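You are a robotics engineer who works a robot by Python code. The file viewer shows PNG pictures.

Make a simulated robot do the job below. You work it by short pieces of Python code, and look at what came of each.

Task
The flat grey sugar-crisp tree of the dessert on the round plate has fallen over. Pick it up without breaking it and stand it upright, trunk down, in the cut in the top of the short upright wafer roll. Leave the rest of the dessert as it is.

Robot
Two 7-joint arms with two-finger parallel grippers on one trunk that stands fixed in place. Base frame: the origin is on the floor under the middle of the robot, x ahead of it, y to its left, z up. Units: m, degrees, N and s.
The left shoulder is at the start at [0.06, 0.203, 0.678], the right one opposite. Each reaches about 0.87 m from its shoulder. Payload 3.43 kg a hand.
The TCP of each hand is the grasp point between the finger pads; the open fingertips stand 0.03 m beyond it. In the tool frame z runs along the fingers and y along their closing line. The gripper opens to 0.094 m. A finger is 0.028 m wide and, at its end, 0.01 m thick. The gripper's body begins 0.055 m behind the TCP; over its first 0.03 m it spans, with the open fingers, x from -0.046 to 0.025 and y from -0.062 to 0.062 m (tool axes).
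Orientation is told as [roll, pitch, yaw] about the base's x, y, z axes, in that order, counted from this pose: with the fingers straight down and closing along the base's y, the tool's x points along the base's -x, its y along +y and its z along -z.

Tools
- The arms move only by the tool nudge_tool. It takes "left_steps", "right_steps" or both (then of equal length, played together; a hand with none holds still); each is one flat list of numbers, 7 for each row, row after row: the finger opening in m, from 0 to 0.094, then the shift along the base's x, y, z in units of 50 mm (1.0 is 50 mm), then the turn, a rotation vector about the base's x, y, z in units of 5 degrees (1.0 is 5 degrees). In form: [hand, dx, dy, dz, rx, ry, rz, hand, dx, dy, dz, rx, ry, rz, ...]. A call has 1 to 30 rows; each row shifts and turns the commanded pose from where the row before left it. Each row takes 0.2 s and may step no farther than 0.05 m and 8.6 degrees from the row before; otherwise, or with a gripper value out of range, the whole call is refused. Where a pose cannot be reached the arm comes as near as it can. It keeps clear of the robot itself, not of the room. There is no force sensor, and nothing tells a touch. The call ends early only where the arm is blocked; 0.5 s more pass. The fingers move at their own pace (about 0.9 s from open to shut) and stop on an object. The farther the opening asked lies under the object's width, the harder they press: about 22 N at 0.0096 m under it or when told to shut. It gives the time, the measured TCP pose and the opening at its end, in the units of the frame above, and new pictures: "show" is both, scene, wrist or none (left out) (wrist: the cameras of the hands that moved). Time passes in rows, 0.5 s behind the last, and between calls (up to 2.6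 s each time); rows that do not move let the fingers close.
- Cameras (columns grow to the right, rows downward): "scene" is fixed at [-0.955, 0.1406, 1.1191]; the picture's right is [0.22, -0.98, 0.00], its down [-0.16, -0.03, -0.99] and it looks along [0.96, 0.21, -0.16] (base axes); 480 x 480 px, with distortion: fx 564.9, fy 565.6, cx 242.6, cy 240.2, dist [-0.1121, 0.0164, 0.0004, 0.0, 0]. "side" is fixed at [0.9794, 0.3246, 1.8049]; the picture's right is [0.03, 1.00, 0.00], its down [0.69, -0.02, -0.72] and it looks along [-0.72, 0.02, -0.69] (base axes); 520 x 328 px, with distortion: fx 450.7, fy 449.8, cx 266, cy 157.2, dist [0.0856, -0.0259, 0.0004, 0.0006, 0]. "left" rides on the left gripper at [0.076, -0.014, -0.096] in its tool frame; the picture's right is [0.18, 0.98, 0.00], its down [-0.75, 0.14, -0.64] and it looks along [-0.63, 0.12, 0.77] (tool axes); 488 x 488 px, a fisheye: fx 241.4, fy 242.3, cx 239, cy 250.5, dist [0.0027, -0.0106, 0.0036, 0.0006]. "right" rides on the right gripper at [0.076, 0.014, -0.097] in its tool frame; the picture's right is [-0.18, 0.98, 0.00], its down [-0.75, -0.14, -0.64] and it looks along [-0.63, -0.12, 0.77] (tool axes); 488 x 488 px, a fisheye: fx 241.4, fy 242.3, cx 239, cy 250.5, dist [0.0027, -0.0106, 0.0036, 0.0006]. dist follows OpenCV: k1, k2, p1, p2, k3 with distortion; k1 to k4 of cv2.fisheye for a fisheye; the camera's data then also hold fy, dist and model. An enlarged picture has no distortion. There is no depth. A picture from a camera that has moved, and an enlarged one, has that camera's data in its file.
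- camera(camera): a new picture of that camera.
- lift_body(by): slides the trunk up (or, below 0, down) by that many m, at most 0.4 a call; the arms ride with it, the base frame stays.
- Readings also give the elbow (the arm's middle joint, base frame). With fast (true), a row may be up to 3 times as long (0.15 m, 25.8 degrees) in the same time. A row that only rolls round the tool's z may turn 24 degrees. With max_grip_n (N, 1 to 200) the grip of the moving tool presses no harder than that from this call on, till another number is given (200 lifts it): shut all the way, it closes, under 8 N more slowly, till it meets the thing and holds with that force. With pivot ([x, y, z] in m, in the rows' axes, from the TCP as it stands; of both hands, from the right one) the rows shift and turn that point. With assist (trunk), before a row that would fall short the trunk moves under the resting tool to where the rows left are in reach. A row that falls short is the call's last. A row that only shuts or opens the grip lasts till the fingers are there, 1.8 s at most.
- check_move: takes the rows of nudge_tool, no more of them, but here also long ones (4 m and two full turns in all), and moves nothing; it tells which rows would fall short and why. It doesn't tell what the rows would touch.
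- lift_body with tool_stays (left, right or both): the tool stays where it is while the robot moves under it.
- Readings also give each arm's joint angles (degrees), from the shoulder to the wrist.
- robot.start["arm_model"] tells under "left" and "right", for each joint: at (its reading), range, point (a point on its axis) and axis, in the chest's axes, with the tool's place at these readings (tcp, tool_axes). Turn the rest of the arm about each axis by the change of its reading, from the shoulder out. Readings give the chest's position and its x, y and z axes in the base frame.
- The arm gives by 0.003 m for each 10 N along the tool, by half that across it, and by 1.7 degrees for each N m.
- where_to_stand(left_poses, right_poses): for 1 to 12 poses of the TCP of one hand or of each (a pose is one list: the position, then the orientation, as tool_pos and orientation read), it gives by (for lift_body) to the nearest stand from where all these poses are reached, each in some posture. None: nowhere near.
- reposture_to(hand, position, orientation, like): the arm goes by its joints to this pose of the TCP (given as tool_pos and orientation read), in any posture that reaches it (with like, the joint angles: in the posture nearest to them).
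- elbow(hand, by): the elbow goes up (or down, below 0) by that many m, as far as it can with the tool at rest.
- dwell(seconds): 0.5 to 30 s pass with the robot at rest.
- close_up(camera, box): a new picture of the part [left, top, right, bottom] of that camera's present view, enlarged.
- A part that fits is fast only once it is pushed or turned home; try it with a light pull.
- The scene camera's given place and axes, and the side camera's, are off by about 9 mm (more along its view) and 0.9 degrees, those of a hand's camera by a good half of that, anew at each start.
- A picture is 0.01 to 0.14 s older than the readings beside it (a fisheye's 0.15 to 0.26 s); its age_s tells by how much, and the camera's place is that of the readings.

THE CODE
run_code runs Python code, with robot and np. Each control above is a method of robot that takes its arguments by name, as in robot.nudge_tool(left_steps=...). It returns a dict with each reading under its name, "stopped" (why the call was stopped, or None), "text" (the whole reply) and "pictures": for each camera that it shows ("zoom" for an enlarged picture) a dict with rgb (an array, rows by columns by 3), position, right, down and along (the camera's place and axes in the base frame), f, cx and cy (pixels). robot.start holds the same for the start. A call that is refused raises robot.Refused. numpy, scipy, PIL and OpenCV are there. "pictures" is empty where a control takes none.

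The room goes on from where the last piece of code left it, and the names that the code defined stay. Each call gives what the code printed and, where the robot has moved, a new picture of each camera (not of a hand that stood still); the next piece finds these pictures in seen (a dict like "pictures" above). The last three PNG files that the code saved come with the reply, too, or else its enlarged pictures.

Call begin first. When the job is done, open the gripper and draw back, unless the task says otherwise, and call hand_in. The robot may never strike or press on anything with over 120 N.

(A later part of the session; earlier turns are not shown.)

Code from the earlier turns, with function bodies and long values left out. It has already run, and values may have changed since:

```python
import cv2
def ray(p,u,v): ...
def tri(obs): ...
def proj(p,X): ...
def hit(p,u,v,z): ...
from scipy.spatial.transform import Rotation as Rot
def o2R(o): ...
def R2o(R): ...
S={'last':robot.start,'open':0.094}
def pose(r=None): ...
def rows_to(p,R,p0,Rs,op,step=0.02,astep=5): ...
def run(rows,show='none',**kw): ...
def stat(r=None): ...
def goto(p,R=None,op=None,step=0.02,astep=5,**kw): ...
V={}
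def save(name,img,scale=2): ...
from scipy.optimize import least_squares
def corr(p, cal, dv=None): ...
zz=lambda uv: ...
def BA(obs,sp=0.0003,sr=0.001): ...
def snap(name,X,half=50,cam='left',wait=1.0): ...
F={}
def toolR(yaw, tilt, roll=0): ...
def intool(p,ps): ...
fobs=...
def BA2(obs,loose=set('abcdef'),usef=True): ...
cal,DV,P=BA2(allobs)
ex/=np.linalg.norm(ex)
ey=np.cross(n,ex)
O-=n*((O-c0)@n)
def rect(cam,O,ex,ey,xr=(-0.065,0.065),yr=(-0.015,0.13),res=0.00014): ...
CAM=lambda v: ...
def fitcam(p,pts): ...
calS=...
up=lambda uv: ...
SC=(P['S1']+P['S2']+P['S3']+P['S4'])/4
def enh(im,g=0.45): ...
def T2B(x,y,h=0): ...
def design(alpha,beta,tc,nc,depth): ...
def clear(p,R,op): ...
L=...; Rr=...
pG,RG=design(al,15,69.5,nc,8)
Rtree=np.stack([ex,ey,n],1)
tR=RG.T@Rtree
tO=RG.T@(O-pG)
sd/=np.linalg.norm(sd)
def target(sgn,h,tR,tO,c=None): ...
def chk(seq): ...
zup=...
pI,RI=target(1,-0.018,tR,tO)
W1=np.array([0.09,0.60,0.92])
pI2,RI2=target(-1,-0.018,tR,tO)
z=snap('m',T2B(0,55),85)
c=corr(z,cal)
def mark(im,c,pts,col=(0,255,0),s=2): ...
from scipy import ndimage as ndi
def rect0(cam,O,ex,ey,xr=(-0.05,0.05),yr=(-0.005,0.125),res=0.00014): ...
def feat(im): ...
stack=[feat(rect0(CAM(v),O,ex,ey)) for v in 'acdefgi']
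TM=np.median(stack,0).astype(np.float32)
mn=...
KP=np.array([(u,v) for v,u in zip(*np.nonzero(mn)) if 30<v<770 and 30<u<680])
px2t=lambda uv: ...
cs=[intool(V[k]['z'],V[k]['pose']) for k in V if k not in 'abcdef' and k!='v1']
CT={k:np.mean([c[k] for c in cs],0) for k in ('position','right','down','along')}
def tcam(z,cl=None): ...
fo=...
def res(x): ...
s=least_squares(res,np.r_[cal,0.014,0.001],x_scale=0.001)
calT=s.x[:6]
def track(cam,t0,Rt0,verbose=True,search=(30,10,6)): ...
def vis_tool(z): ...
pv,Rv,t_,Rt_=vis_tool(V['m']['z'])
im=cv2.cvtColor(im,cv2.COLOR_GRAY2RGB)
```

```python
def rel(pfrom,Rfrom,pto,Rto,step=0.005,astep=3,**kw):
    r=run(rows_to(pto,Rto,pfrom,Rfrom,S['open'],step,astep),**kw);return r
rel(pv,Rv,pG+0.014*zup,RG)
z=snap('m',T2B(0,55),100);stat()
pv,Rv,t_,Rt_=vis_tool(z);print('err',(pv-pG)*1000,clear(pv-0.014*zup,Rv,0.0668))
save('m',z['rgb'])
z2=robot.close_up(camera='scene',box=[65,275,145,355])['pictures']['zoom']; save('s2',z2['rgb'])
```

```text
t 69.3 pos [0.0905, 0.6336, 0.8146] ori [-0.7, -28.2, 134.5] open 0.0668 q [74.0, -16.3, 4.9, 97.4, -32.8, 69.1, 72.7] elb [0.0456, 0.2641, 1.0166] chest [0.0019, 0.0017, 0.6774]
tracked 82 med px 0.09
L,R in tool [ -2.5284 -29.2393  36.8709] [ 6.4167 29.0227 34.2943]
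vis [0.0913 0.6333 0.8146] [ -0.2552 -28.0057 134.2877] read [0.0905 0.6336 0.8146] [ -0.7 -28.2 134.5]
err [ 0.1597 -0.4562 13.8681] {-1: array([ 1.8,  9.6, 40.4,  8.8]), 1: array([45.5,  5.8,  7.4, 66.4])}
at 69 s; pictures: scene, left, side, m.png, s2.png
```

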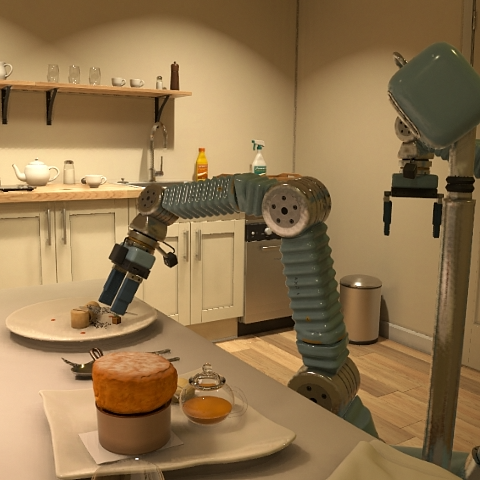

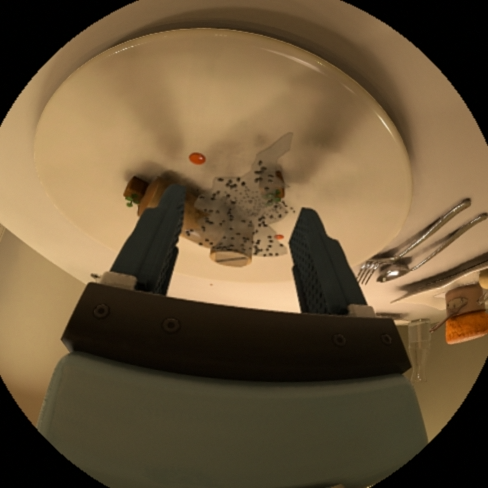

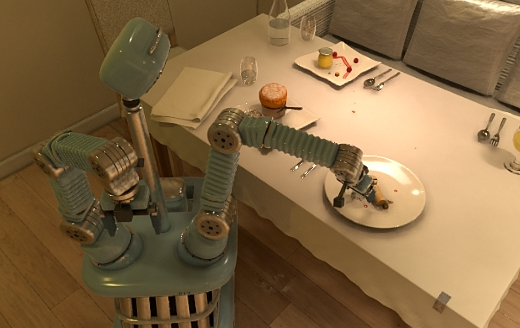

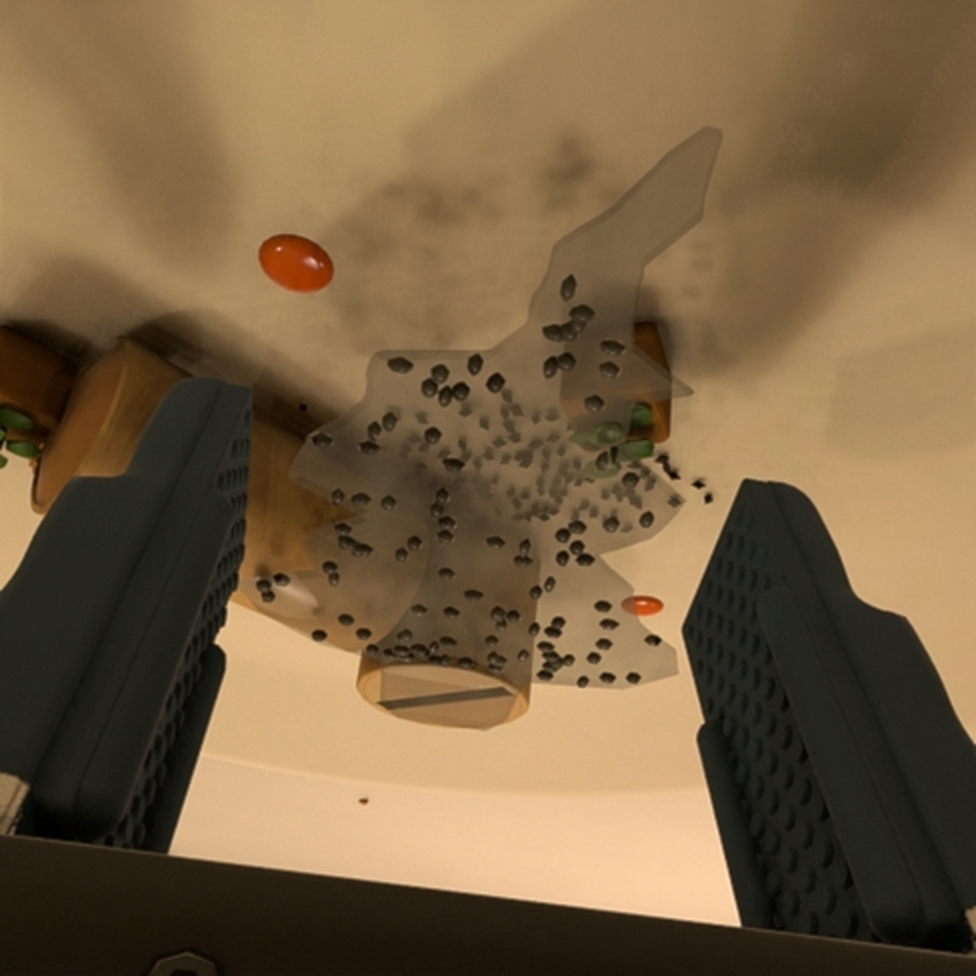

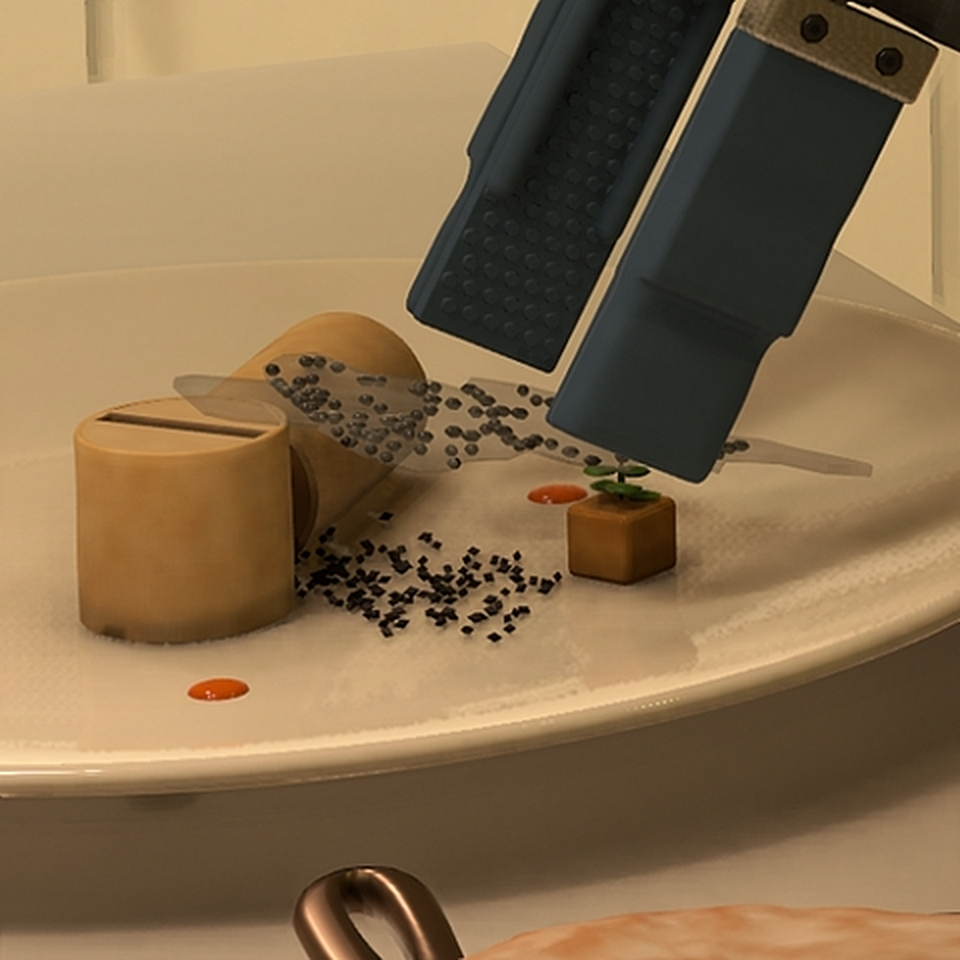

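```python
rel(pv,Rv,pG,RG,step=0.002)
z=snap('m',T2B(0,55),105);stat()
pv,Rv,t_,Rt_=vis_tool(z);print('err',(pv-pG)*1000,clear(pv,Rv,0.0668))
save('m',z['rgb'])
z2=robot.close_up(camera='scene',box=[65,275,145,355])['pictures']['zoom']; save('s2',z2['rgb'])
```

```text
t 72.1 pos [0.0908, 0.6354, 0.8015] ori [-0.7, -28.2, 134.5] open 0.0668 q [74.1, -15.9, 4.6, 99.3, -33.3, 67.1, 73.7] elb [0.0503, 0.2638, 1.0175] chest [0.0019, 0.0017, 0.6774]
tracked 81 med px 0.11
L,R in tool [ -7.5397 -28.7327  24.5883] [ 1.4041 29.5288 21.9953]
vis [0.0907 0.6346 0.8013] [ -0.2624 -28.0601 134.2866] read [0.0908 0.6354 0.8015] [ -0.7 -28.2 134.5]
err [-0.3674  0.8831  0.6523] {-1: array([ 1. , 10.4, 41. ,  9.6]), 1: array([44.2,  7. ,  6.8, 66. ])}
at 72 s; pictures: scene, left, side, m.png, s2.png
```

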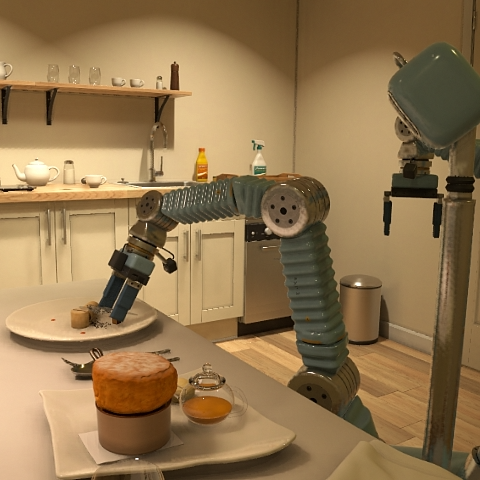

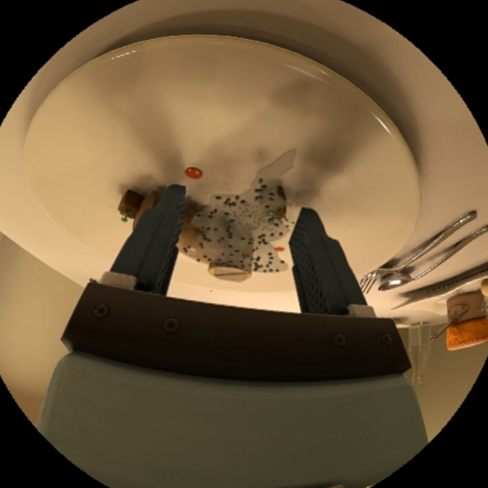

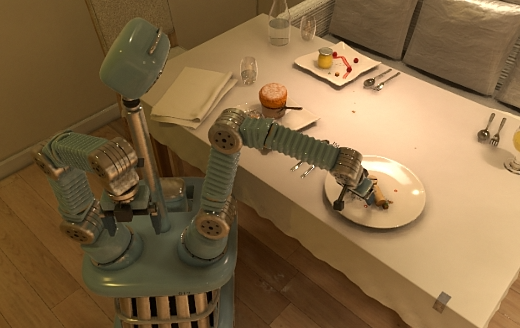

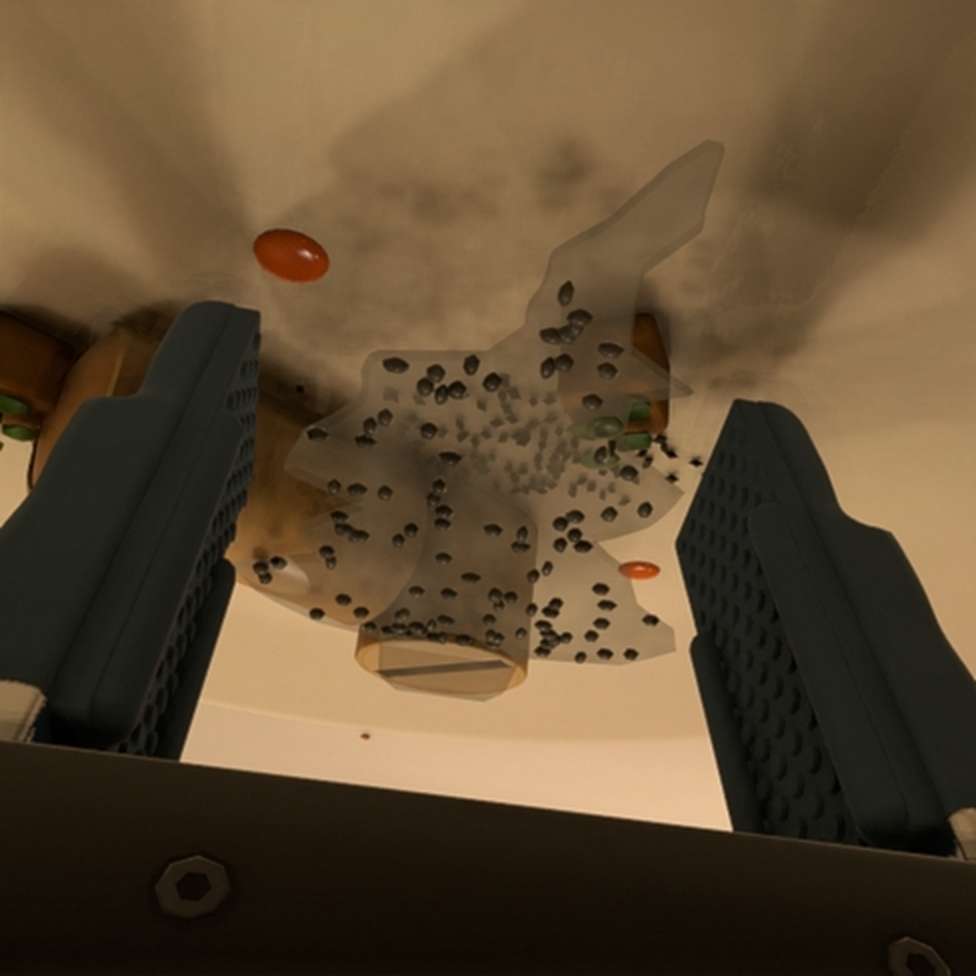

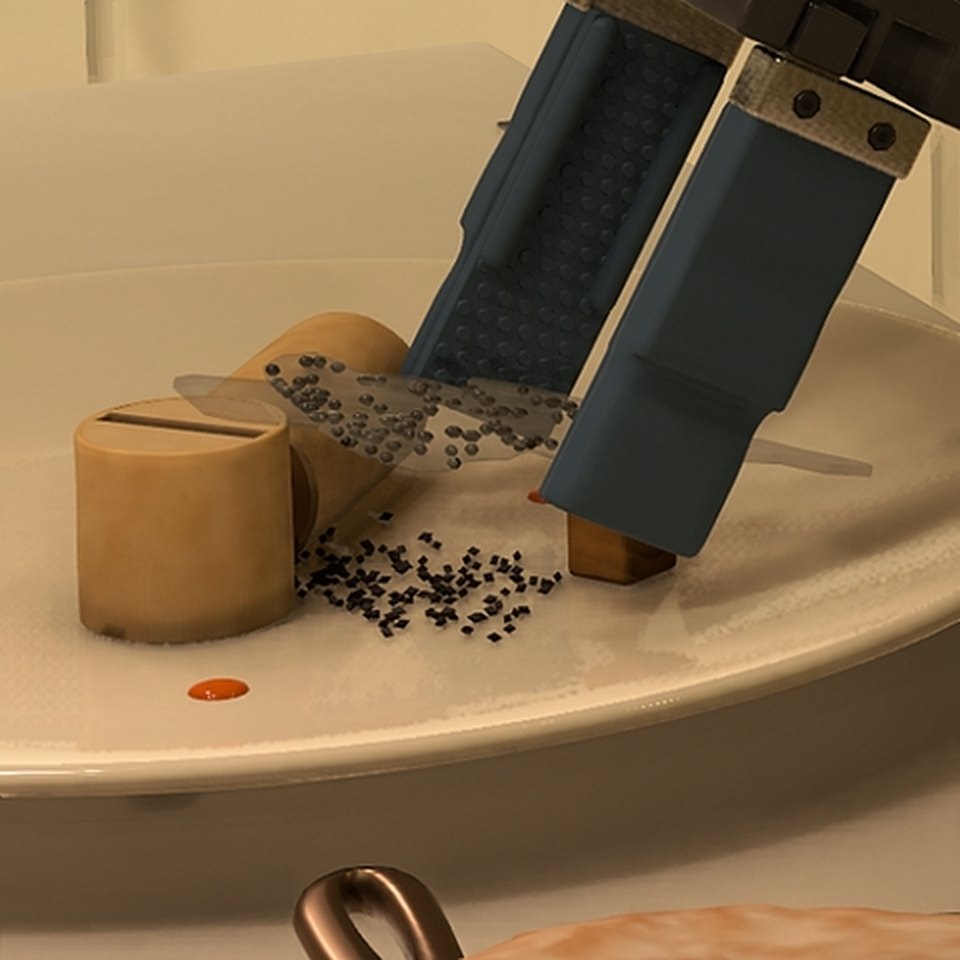

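```python
rel(pv,Rv,pG,Rv,step=0.002)
z=snap('m',T2B(0,55),105)
pv,Rv,t_,Rt_=vis_tool(z);print('err',(pv-pG)*1000)
S['open']=0.052
run([[0.052,0,0,0,0,0,0]],max_grip_n=2);stat()
z=snap('m',T2B(0,55),105);stat()
pv2,Rv2,t_,Rt_=vis_tool(z)
save('m',z['rgb'])
z2=robot.close_up(camera='scene',box=[65,275,145,355])['pictures']['zoom']; save('s2',z2['rgb'])
```

```text
tracked 82 med px 0.1
L,R in tool [ -9.3722 -28.6947  24.682 ] [-0.4281 29.5676 22.1071]
vis [0.0919 0.6335 0.8006] [ -0.2478 -28.0409 134.2872] read [0.0918 0.6337 0.801 ] [ -0.7 -28.2 134.5]
err [ 0.8227 -0.2738 -0.1138]
t 74.5 pos [0.0921, 0.6339, 0.8017] ori [-0.3, -28.2, 133.8] open 0.0573 q [73.9, -16.1, 4.6, 99.7, -33.3, 66.9, 73.4] elb [0.0451, 0.2628, 1.0191] chest [0.0019, 0.0017, 0.6774]
t 75.5 pos [0.0921, 0.6339, 0.8017] ori [-0.4, -28.2, 133.8] open 0.0573 q [73.9, -16.1, 4.6, 99.7, -33.3, 66.9, 73.5] elb [0.0464, 0.2678, 1.0167] chest [0.0019, 0.0017, 0.6774]
tracked 78 med px 0.1
L,R in tool [-10.1141 -29.335   23.9284] [-0.0674 28.7436 21.2708]
vis [0.0912 0.633  0.7997] [  0.2946 -28.2678 133.0438] read [0.0921 0.6339 0.8017] [ -0.4 -28.2 133.8]
at 76 s; pictures: scene, left, side, m.png, s2.png
```

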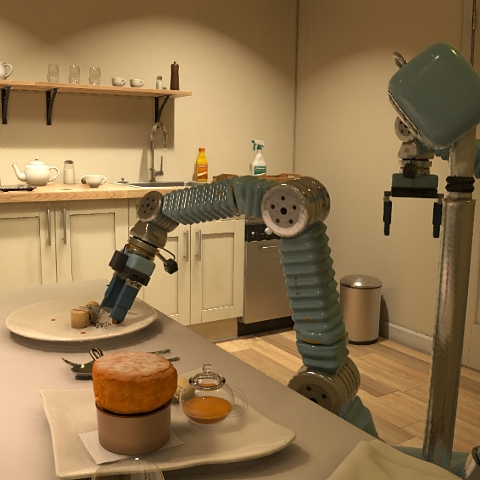

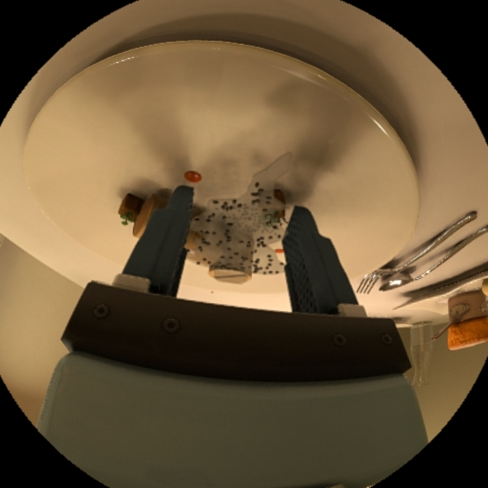

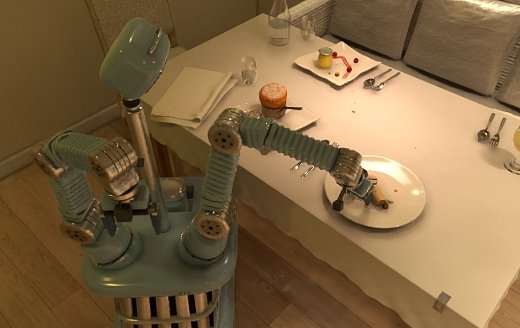

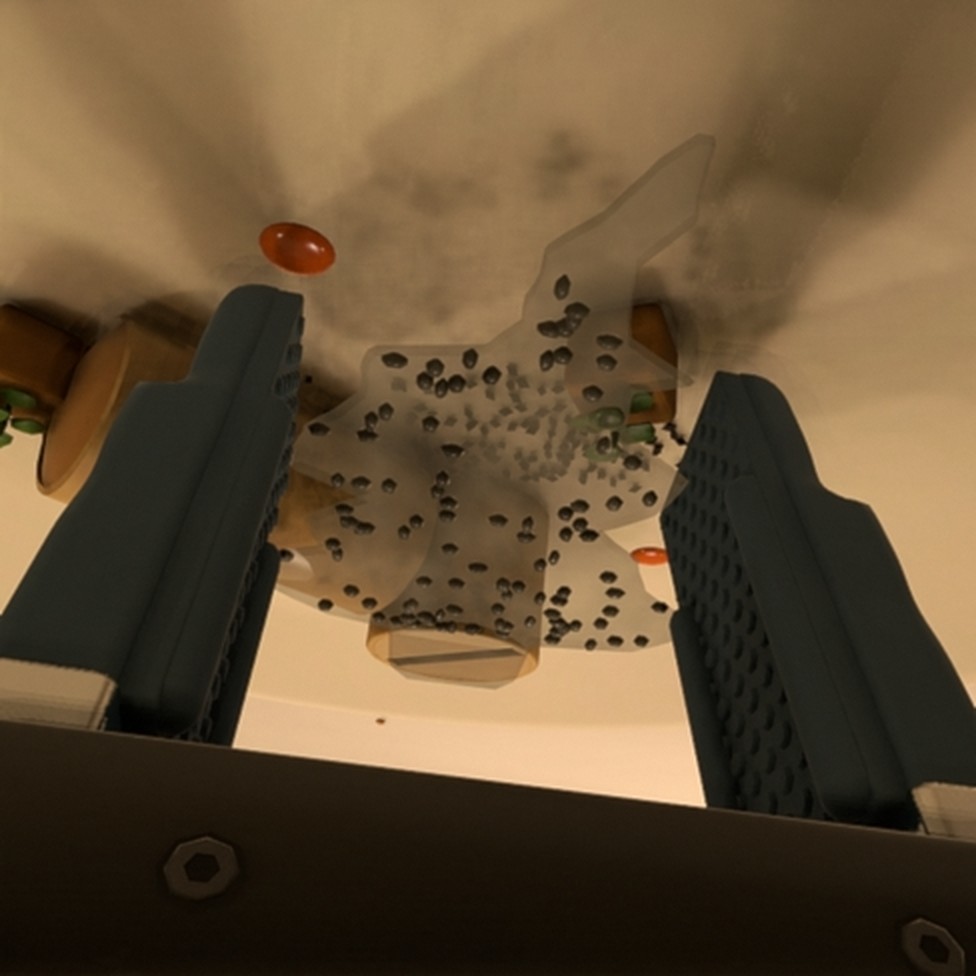

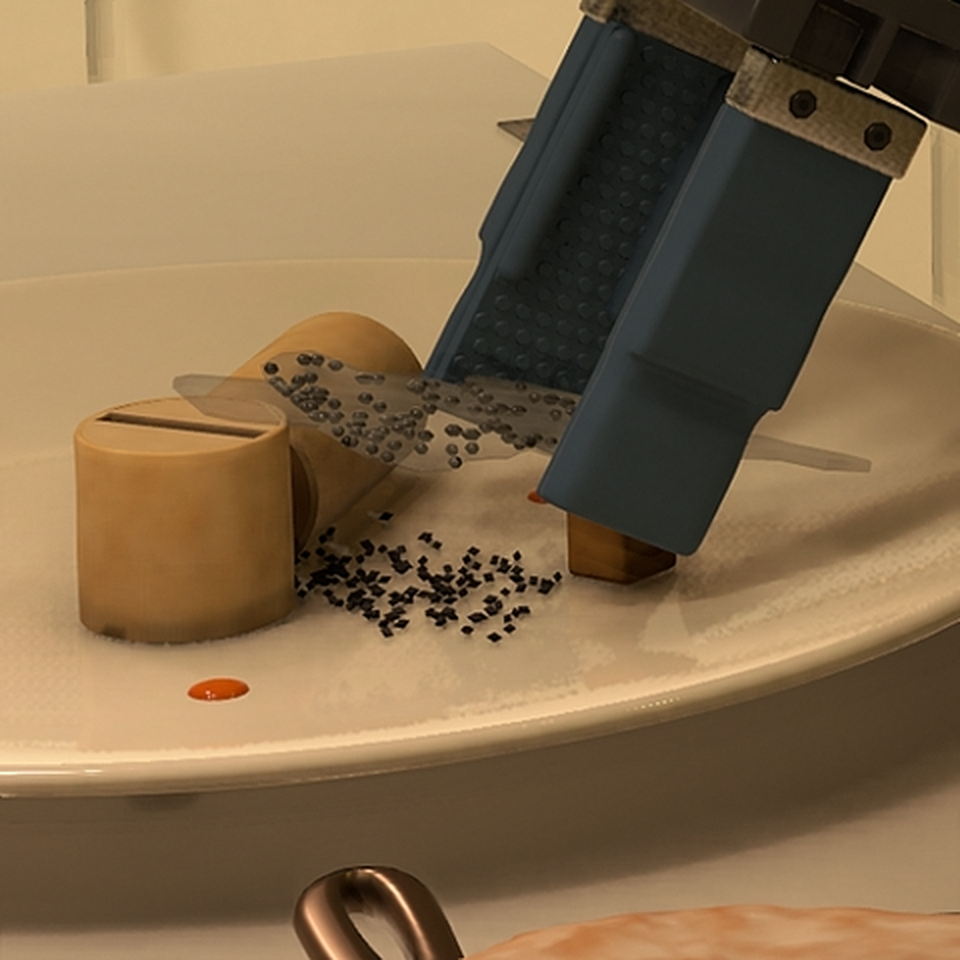

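```python
H={'t':t_,'R':Rt_};H0=dict(H)
def inhand(name='m',half=105,wait=1.0):
    p,R=pose()
    z=snap(name,p+R@(H['t']+H['R']@np.array([0,0.055,0])),half,wait=wait)
    t,Rt=track(tcam(z),H['t'],H['R'])
    print('L,R',(t+Rt@np.r_[L,0]/1000)*1000,(t+Rt@np.r_[Rr,0]/1000)*1000,'trunk',t*1000,'rot since grasp (tool axes)',Rot.from_matrix(Rt@H0['R'].T).as_rotvec(degrees=True))
    H.update(t=t,R=Rt);stat();return z
def shift(d,step=0.002,**kw):
    return run(rows_to(np.array(d),np.eye(3),np.zeros(3),np.eye(3),S['open'],step),**kw)
shift([0,0,0.006],0.001)
z=inhand();z=inhand(wait=2);save('m',z['rgb'])
z2=robot.close_up(camera='scene',box=[65,275,145,355])['pictures']['zoom']; save('s2',z2['rgb'])
```

```text
tracked 82 med px 0.1
L,R [-10.1534 -29.3191  23.9725] [-0.0822 28.7566 21.3436] trunk [-67.8931   4.5647  39.7924] rot since grasp (tool axes) [ 0.0163 -0.0691 -0.0211]
t 77.9 pos [0.0909, 0.6331, 0.8067] ori [-0.4, -28.2, 133.8] open 0.0573 q [73.8, -16.2, 4.6, 99.0, -33.2, 67.7, 73.0] elb [0.0478, 0.2637, 1.0149] chest [0.0019, 0.0017, 0.6774]
tracked 82 med px 0.1
L,R [-10.1681 -29.3154  23.993 ] [-0.0947 28.7598 21.3634] trunk [-67.9082   4.5707  39.8063] rot since grasp (tool axes) [ 0.0146 -0.0746 -0.0229]
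t 79.9 pos [0.0909, 0.6331, 0.8067] ori [-0.4, -28.2, 133.8] open 0.0573 q [73.8, -16.2, 4.6, 99.0, -33.2, 67.7, 73.0] elb [0.0478, 0.2637, 1.0149] chest [0.0019, 0.0017, 0.6774]
at 80 s; pictures: scene, left, side, m.png, s2.png
```

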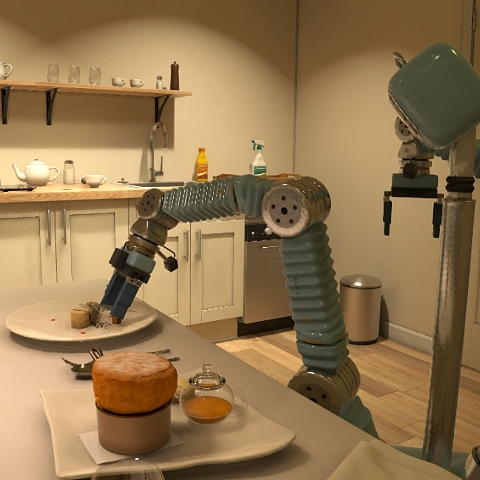

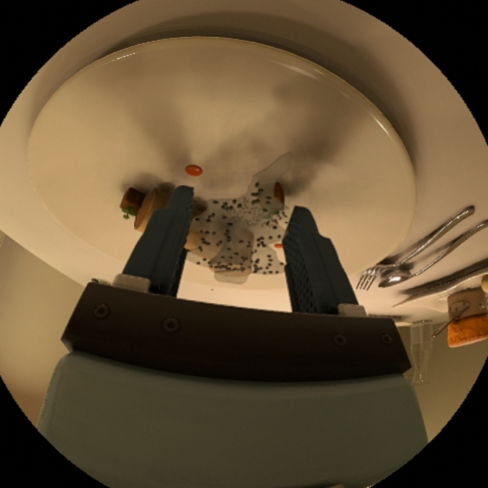

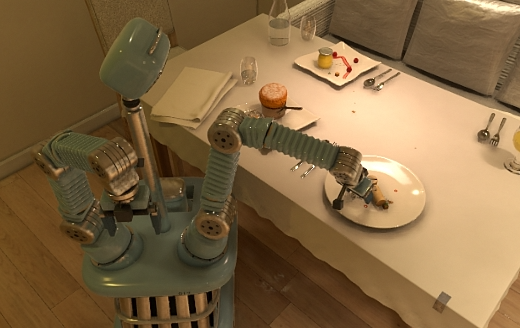

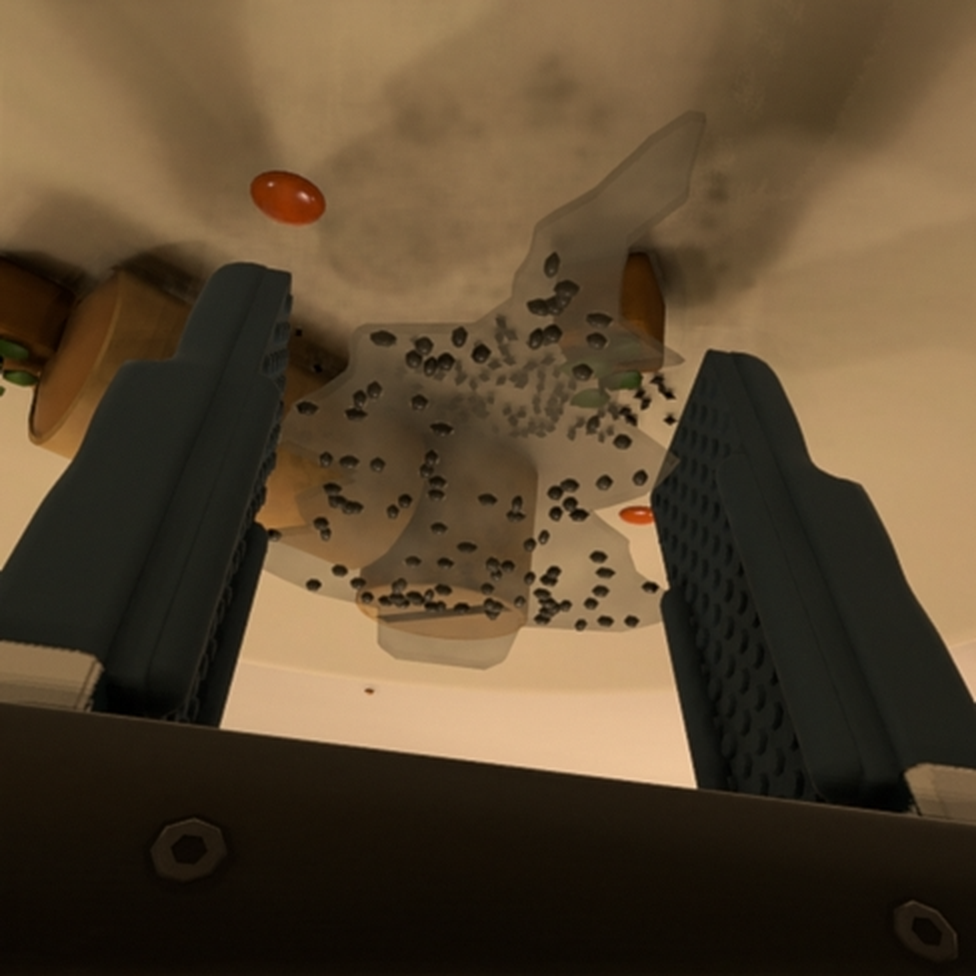

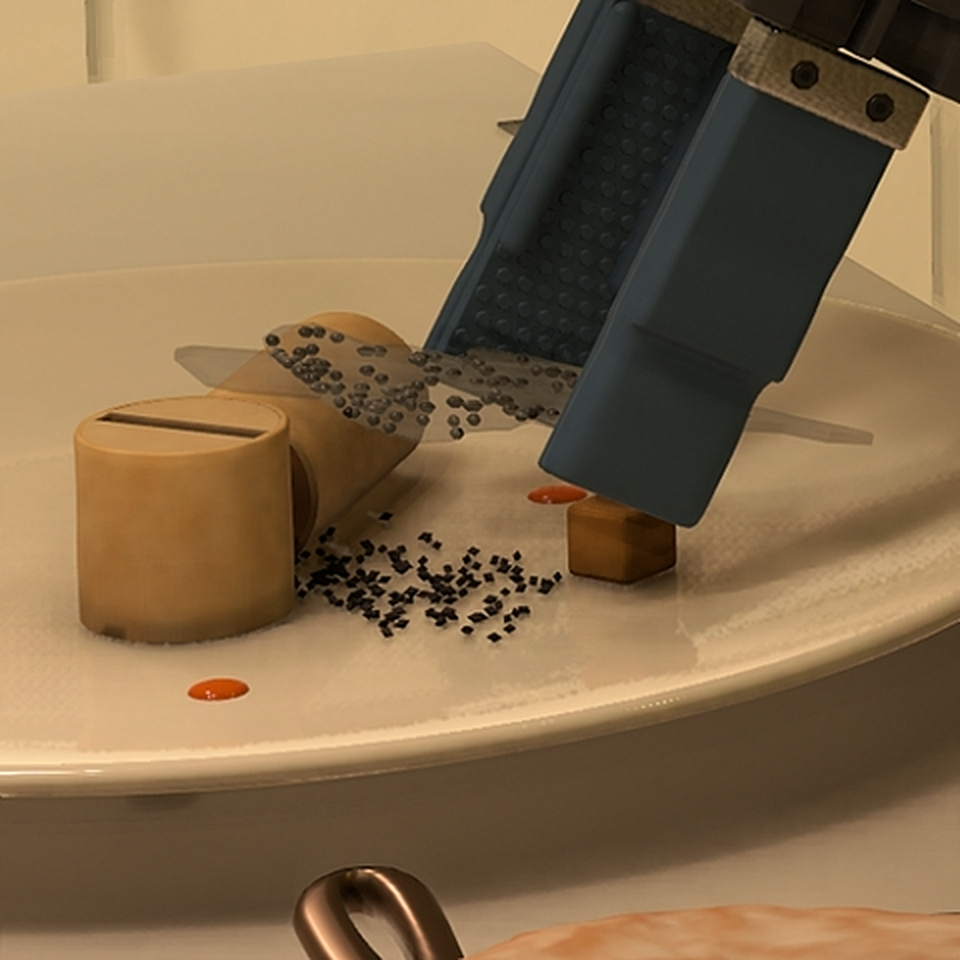

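```python
shift([0,0,0.02],0.004)
W=np.array([0.09,0.61,0.885])
pI,RI=target(1,-0.018,H['R'],H['t'])
chk([(W,RG),(W,o2R([0,-15,60])),(W,o2R([0,0,-9])),(W+[0,0.02,0.015],o2R([0,40,-9])),(W+[0,0.04,0.02],RI),(pI+0.05*zup,RI),(pI,RI),(pI-0.08*RI[:,2],RI)])
goto(W,RG,step=0.008)
goto(W,o2R([0,-15,60]),astep=4)
z=inhand(wait=0.5)
goto(W,o2R([0,0,-9]),astep=4)
z=inhand(wait=0.5);save('m',z['rgb'])
```

```text
every row is in reach
t 83.2 pos [0.0905, 0.6099, 0.8858] ori [-0.5, -28.2, 134.4] open 0.0573 q [74.7, -19.4, 7.3, 88.5, -30.9, 80.4, 67.5] elb [0.043, 0.2469, 1.0185] chest [0.0019, 0.0016, 0.6778]
t 87.3 pos [0.0905, 0.6097, 0.8859] ori [0.1, -15.1, 60.3] open 0.0573 q [47.3, -21.2, -22.2, 82.9, -11.6, 82.6, -13.6] elb [-0.0126, 0.2609, 1.0094] chest [0.0017, 0.0017, 0.6778]
tracked 81 med px 0.09
L,R [-10.2285 -29.378   23.8987] [-0.1351 28.696  21.3203] trunk [-67.9284   4.5137  39.846 ] rot since grasp (tool axes) [ 0.0814  0.0192 -0.047 ]
t 87.8 pos [0.0904, 0.6087, 0.8869] ori [0.1, -15.0, 60.2] open 0.0573 q [47.3, -21.2, -22.1, 82.8, -11.6, 82.8, -13.6] elb [-0.0126, 0.2609, 1.0094] chest [0.0017, 0.0017, 0.6778]
t 91.8 pos [0.0893, 0.6116, 0.8852] ori [0.1, 0.7, -9.0] open 0.0573 q [30.5, -12.7, -36.3, 70.7, -15.9, 100.1, -81.8] elb [0.0099, 0.3148, 0.9987] chest [0.0018, 0.0018, 0.6778]
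tracked 82 med px 0.09
L,R [-10.1313 -29.3905  23.7287] [-0.0452 28.6821 21.0912] trunk [-67.8068   4.5099  39.7454] rot since grasp (tool axes) [ 0.0394  0.1128 -0.0441]
t 92.3 pos [0.0892, 0.6116, 0.8852] ori [0.1, 0.7, -8.9] open 0.0573 q [30.5, -12.7, -36.2, 70.8, -15.9, 100.1, -81.7] elb [0.0099, 0.3148, 0.9987] chest [0.0018, 0.0018, 0.6778]
at 92 s; pictures: scene, left, side, m.png
```

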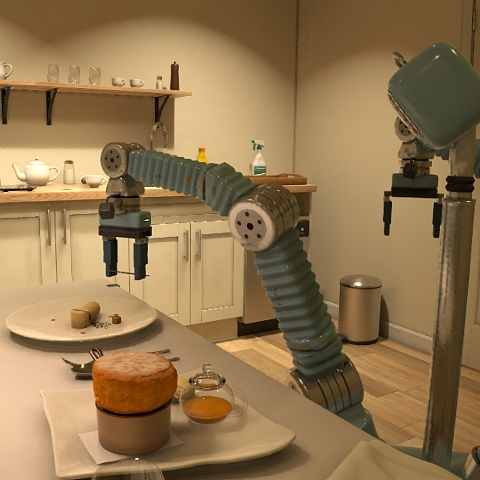

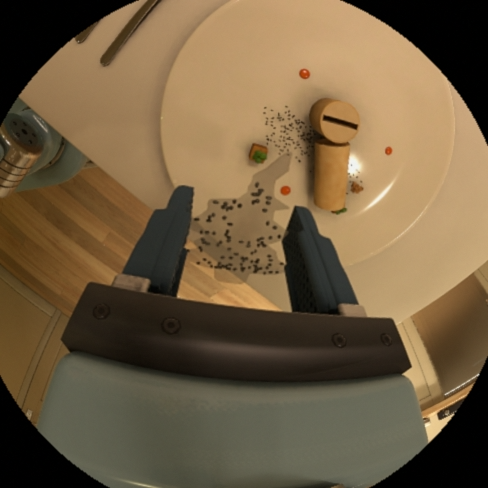

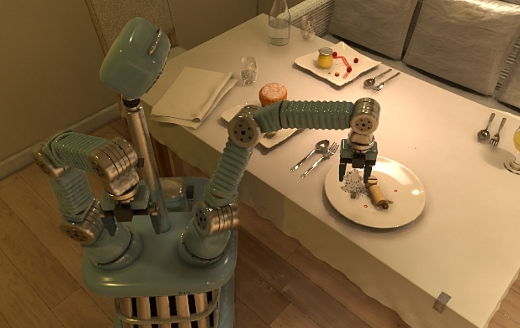

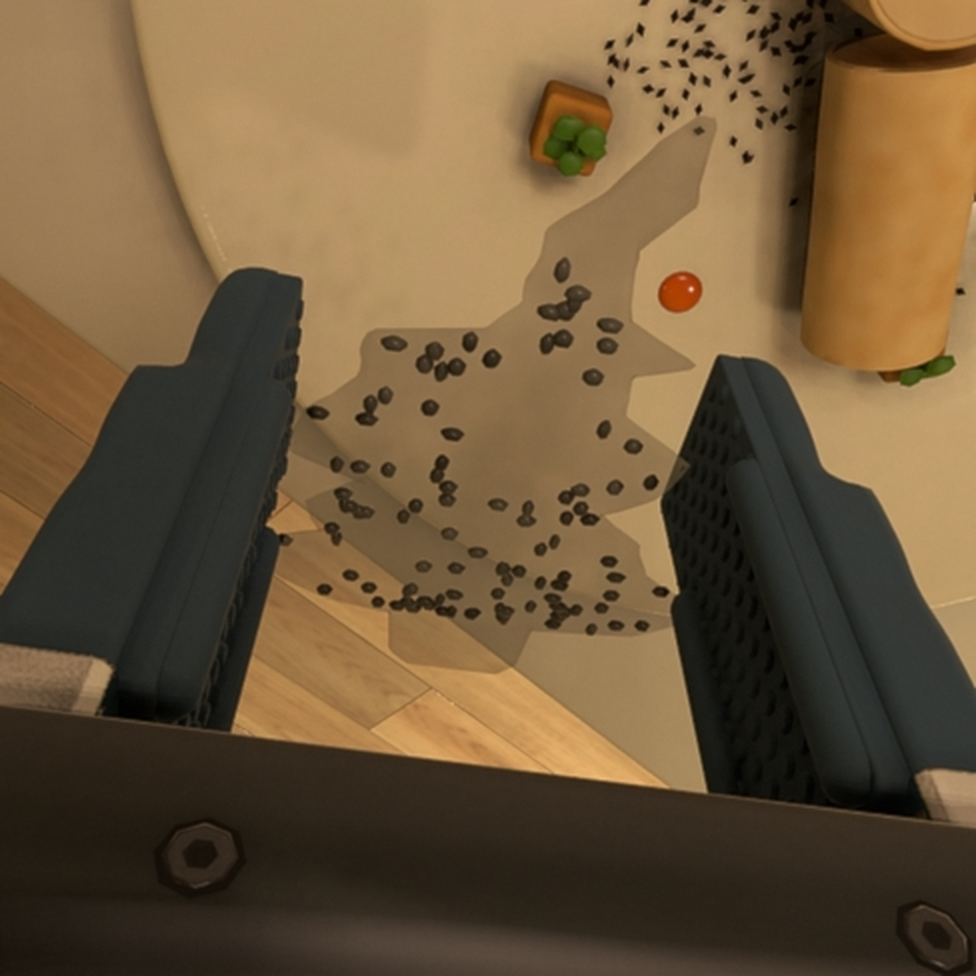

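```python
goto(W+[0,0.02,0.02],o2R([0,40,-9]),astep=4)
pI,RI=target(1,0.0,H['R'],H['t'])
goto(W+[0,0.04,0.025],RI,astep=4)
goto(pI+0.025*zup,RI,step=0.006)
z=inhand(half=105);save('m',z['rgb'])
p,R=pose();tb=p+R@H['t'];print('trunk',tb,'slot',SC,'axes',R@H['R'])
z=snap('n',SC+[0,0,0.012],40,wait=0);save('n',z['rgb'])
z2=robot.close_up(camera='scene',box=[45,255,125,335])['pictures']['zoom']; save('s2',z2['rgb'])
```

```text
t 95.0 pos [0.0921, 0.6304, 0.9049] ori [-0.3, 39.4, -9.2] open 0.0573 q [30.2, -3.5, -24.7, 69.8, -51.2, 109.3, -76.5] elb [0.0635, 0.3382, 0.9959] chest [0.0019, 0.0018, 0.6778]
t 97.1 pos [0.0911, 0.6498, 0.9101] ori [-8.0, 74.5, -13.2] open 0.0573 q [30.5, 6.0, -25.8, 76.6, -77.1, 115.3, -74.5] elb [0.112, 0.3672, 0.9786] chest [0.0021, 0.002, 0.6778]
t 99.4 pos [0.0506, 0.6843, 0.8936] ori [-8.0, 74.5, -13.2] open 0.0573 q [36.4, 8.1, -29.5, 75.2, -75.0, 106.1, -76.1] elb [0.1126, 0.373, 0.971] chest [0.002, 0.002, 0.6778]
tracked 81 med px 0.11
L,R [-10.2386 -29.3447  23.7399] [-0.1367 28.7285 21.1756] trunk [-67.9395   4.5516  39.6737] rot since grasp (tool axes) [ 0.0919 -0.0003 -0.0544]
t 100.4 pos [0.051, 0.6841, 0.8936] ori [-8.0, 74.5, -13.2] open 0.0573 q [36.3, 8.1, -29.4, 75.2, -75.0, 106.1, -76.1] elb [0.1126, 0.373, 0.971] chest [0.002, 0.002, 0.6778]
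trunk [0.031  0.6878 0.8175] slot [0.0335 0.6884 0.7918] axes [[ 0.0922 -0.0001  0.9957]
 [ 0.9957  0.0025 -0.0922]
 [-0.0025  1.      0.0004]]
at 100 s; pictures: scene, left, side, m.png, n.png, s2.png
```

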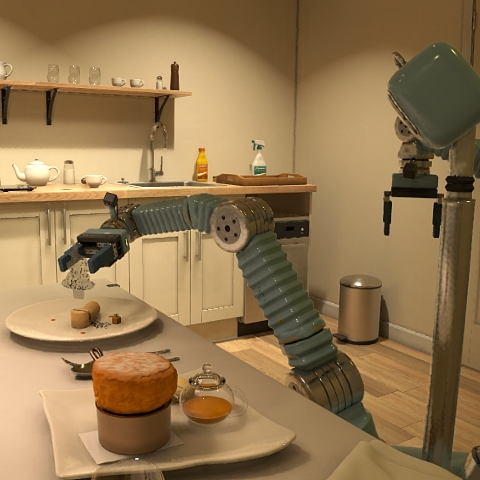

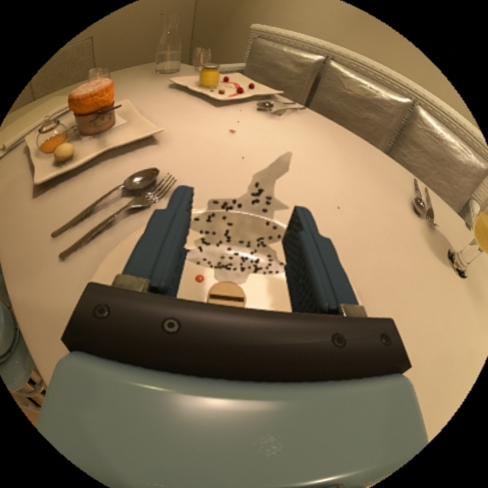

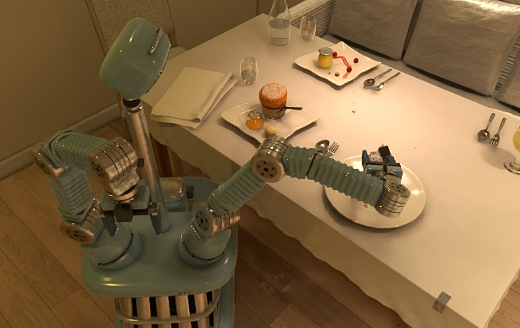

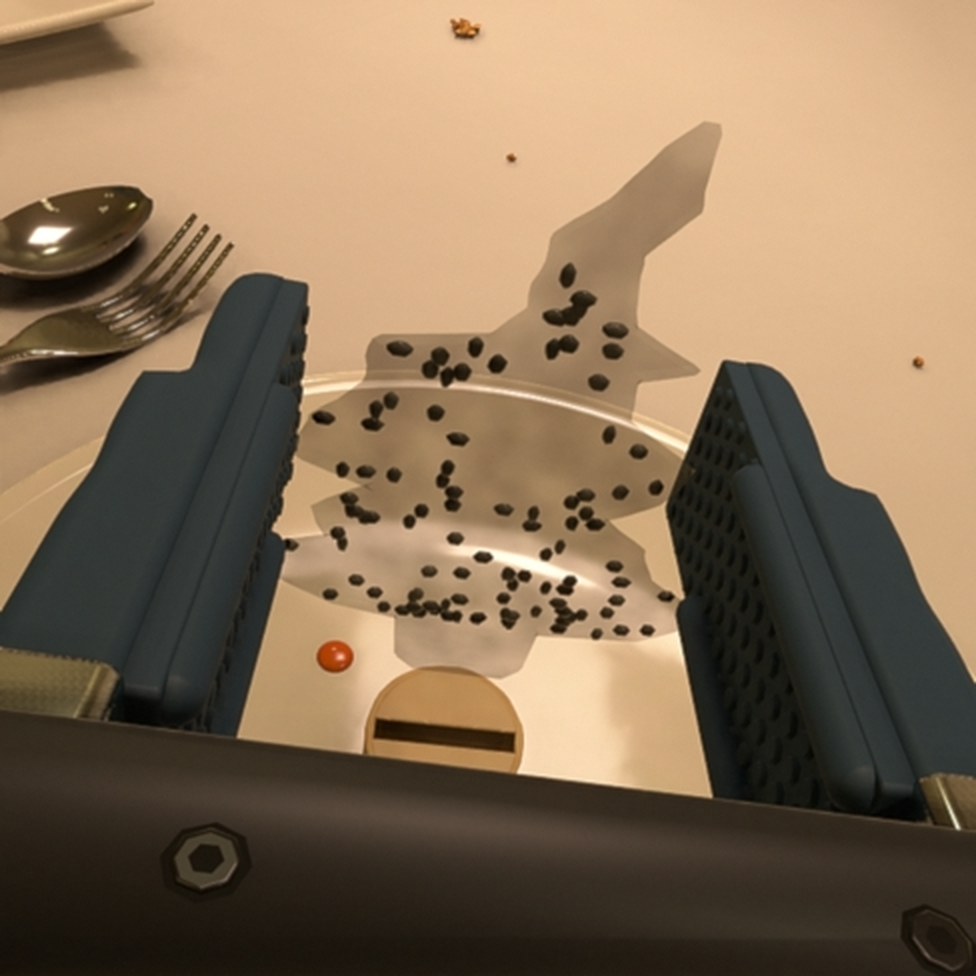

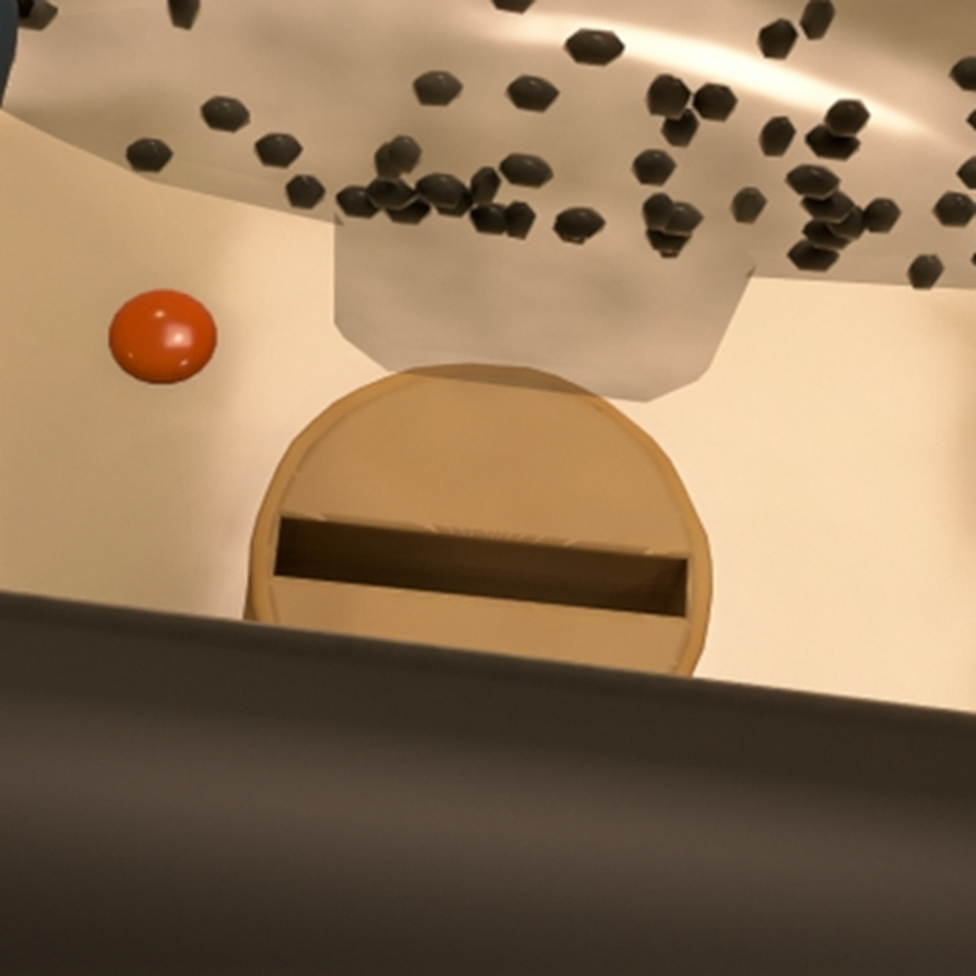

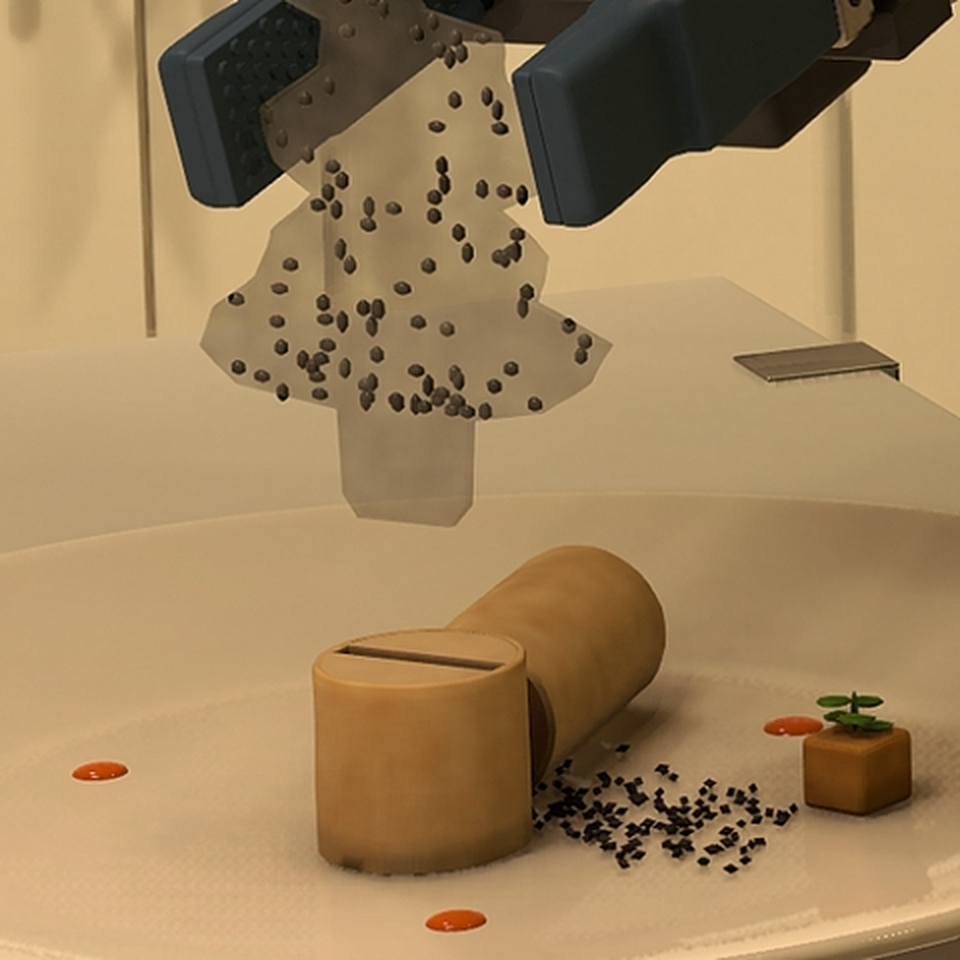

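```python
sn=np.cross(sd,zup)
def fuse(zh,hs,zs,ss,st):
    p,R=pose();ch=tcam(zh);cs_=corr(zs,calS)
    off=np.mean([np.array(zz(uv))-proj(cs_,P[k])[0] for k,uv in ss.items()],0)
    def r(x):
        Rr_=Rot.from_rotvec(x[3:]).as_matrix()@R;pp=p+x[:3]
        a_=[(proj(ch,Rr_.T@(P[k]-pp))[0]-zz(uv))/1.5 for k,uv in hs.items()]
        b_=[(proj(cs_,pp+Rr_@(H['t']+H['R']@np.array(q)/1000))[0]+off-zz(uv))/0.7 for q,uv in st]
        return np.r_[np.concatenate(a_+b_),x[:3]/0.003,x[3:]/0.005]
    s=least_squares(r,np.zeros(6),x_scale=0.001);x=s.x
    Rr_=Rot.from_rotvec(x[3:]).as_matrix()@R;pp=p+x[:3];tb=pp+Rr_@H['t'];Rt=Rr_@H['R']
    print('corr',x[:3]*1000,np.degrees(x[3:]),'res',np.round(s.fun,1),'off',off)
    print('trunk-slot along,across,up',np.array([(tb-SC)@sd,(tb-SC)@sn,(tb-SC)[2]])*1000,'rot err',Rot.from_matrix(Rt@np.stack([sd,zup,sn],1).T).as_rotvec(degrees=True))
    return pp,Rr_
SS=dict(S3=(338,652),S4=(352,646),S1=(492,669),S2=(504,663))
pp,Rr_=fuse(z,dict(S1=(281,517),S2=(273,575),S3=(689,558),S4=(686,618)),z2,SS,[((9.5,0,-0.3),(357,517)),((-9.5,0,-0.3),(456,527)),((40,27.2,0),(200,346)),((-40.9,34.2,0),(612,344)),((32.4,23.9,0),(238,367)),((-25.8,22.8,0),(535,404))])
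ct=tcam(z);print(proj(ct,[H['t']+H['R']@np.array(q)/1000 for q in ((-9.5,0,0),(9.5,0,0),(-13,4,0),(13,4,0),(-13,19,0),(13,19,0))])*2+.5)
```

```text
corr [-0.871   0.7613 -0.6734] [-0.2029 -0.0806 -0.0075] res [ 0.1  0.1 -0.  -0.4 -1.1  1.  -0.2  0.   1.2 -0.3 -0.5 -0.3  0.1 -0.  -0.3  0.5  0.7  1.   0.2 -0.4 -0.3  0.3 -0.2 -0.7 -0.3 -0. ] off [0.9447 0.0064]
trunk-slot along,across,up [-0.4318 -3.273  24.9184] rot err [-0.3482 -0.0895 -0.1251]
[[380.6749 360.0971]
 [653.4326 392.609 ]
 [333.7687 326.2781]
 [713.2833 371.8683]
 [349.5847 213.1115]
 [754.5716 263.2989]]
at 100 s; pictures: none, as the robot has not moved
```

```python
pT,RT=target(1,0.004,H['R'],H['t'])
rel(pp,Rr_,pT,RT,step=0.003)
z=inhand(half=105)
z=snap('n',SC+[0,0,0.005],40,wait=0);save('n',z['rgb'])
z2=robot.close_up(camera='scene',box=[45,255,125,335])['pictures']['zoom']; save('s2',z2['rgb'])
```

```text
tracked 81 med px 0.11
L,R [-10.2636 -29.3502  23.8093] [-0.1741 28.7249 21.2392] trunk [-67.9834   4.5355  39.6972] rot since grasp (tool axes) [ 0.0796 -0.0387 -0.0405]
t 103.4 pos [0.0552, 0.6853, 0.8725] ori [-5.9, 74.4, -10.8] open 0.0573 q [36.7, 9.1, -29.5, 77.5, -73.3, 105.3, -72.2] elb [0.117, 0.3794, 0.9683] chest [0.002, 0.002, 0.6778]
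at 103 s; pictures: scene, left, side, n.png, s2.png
```

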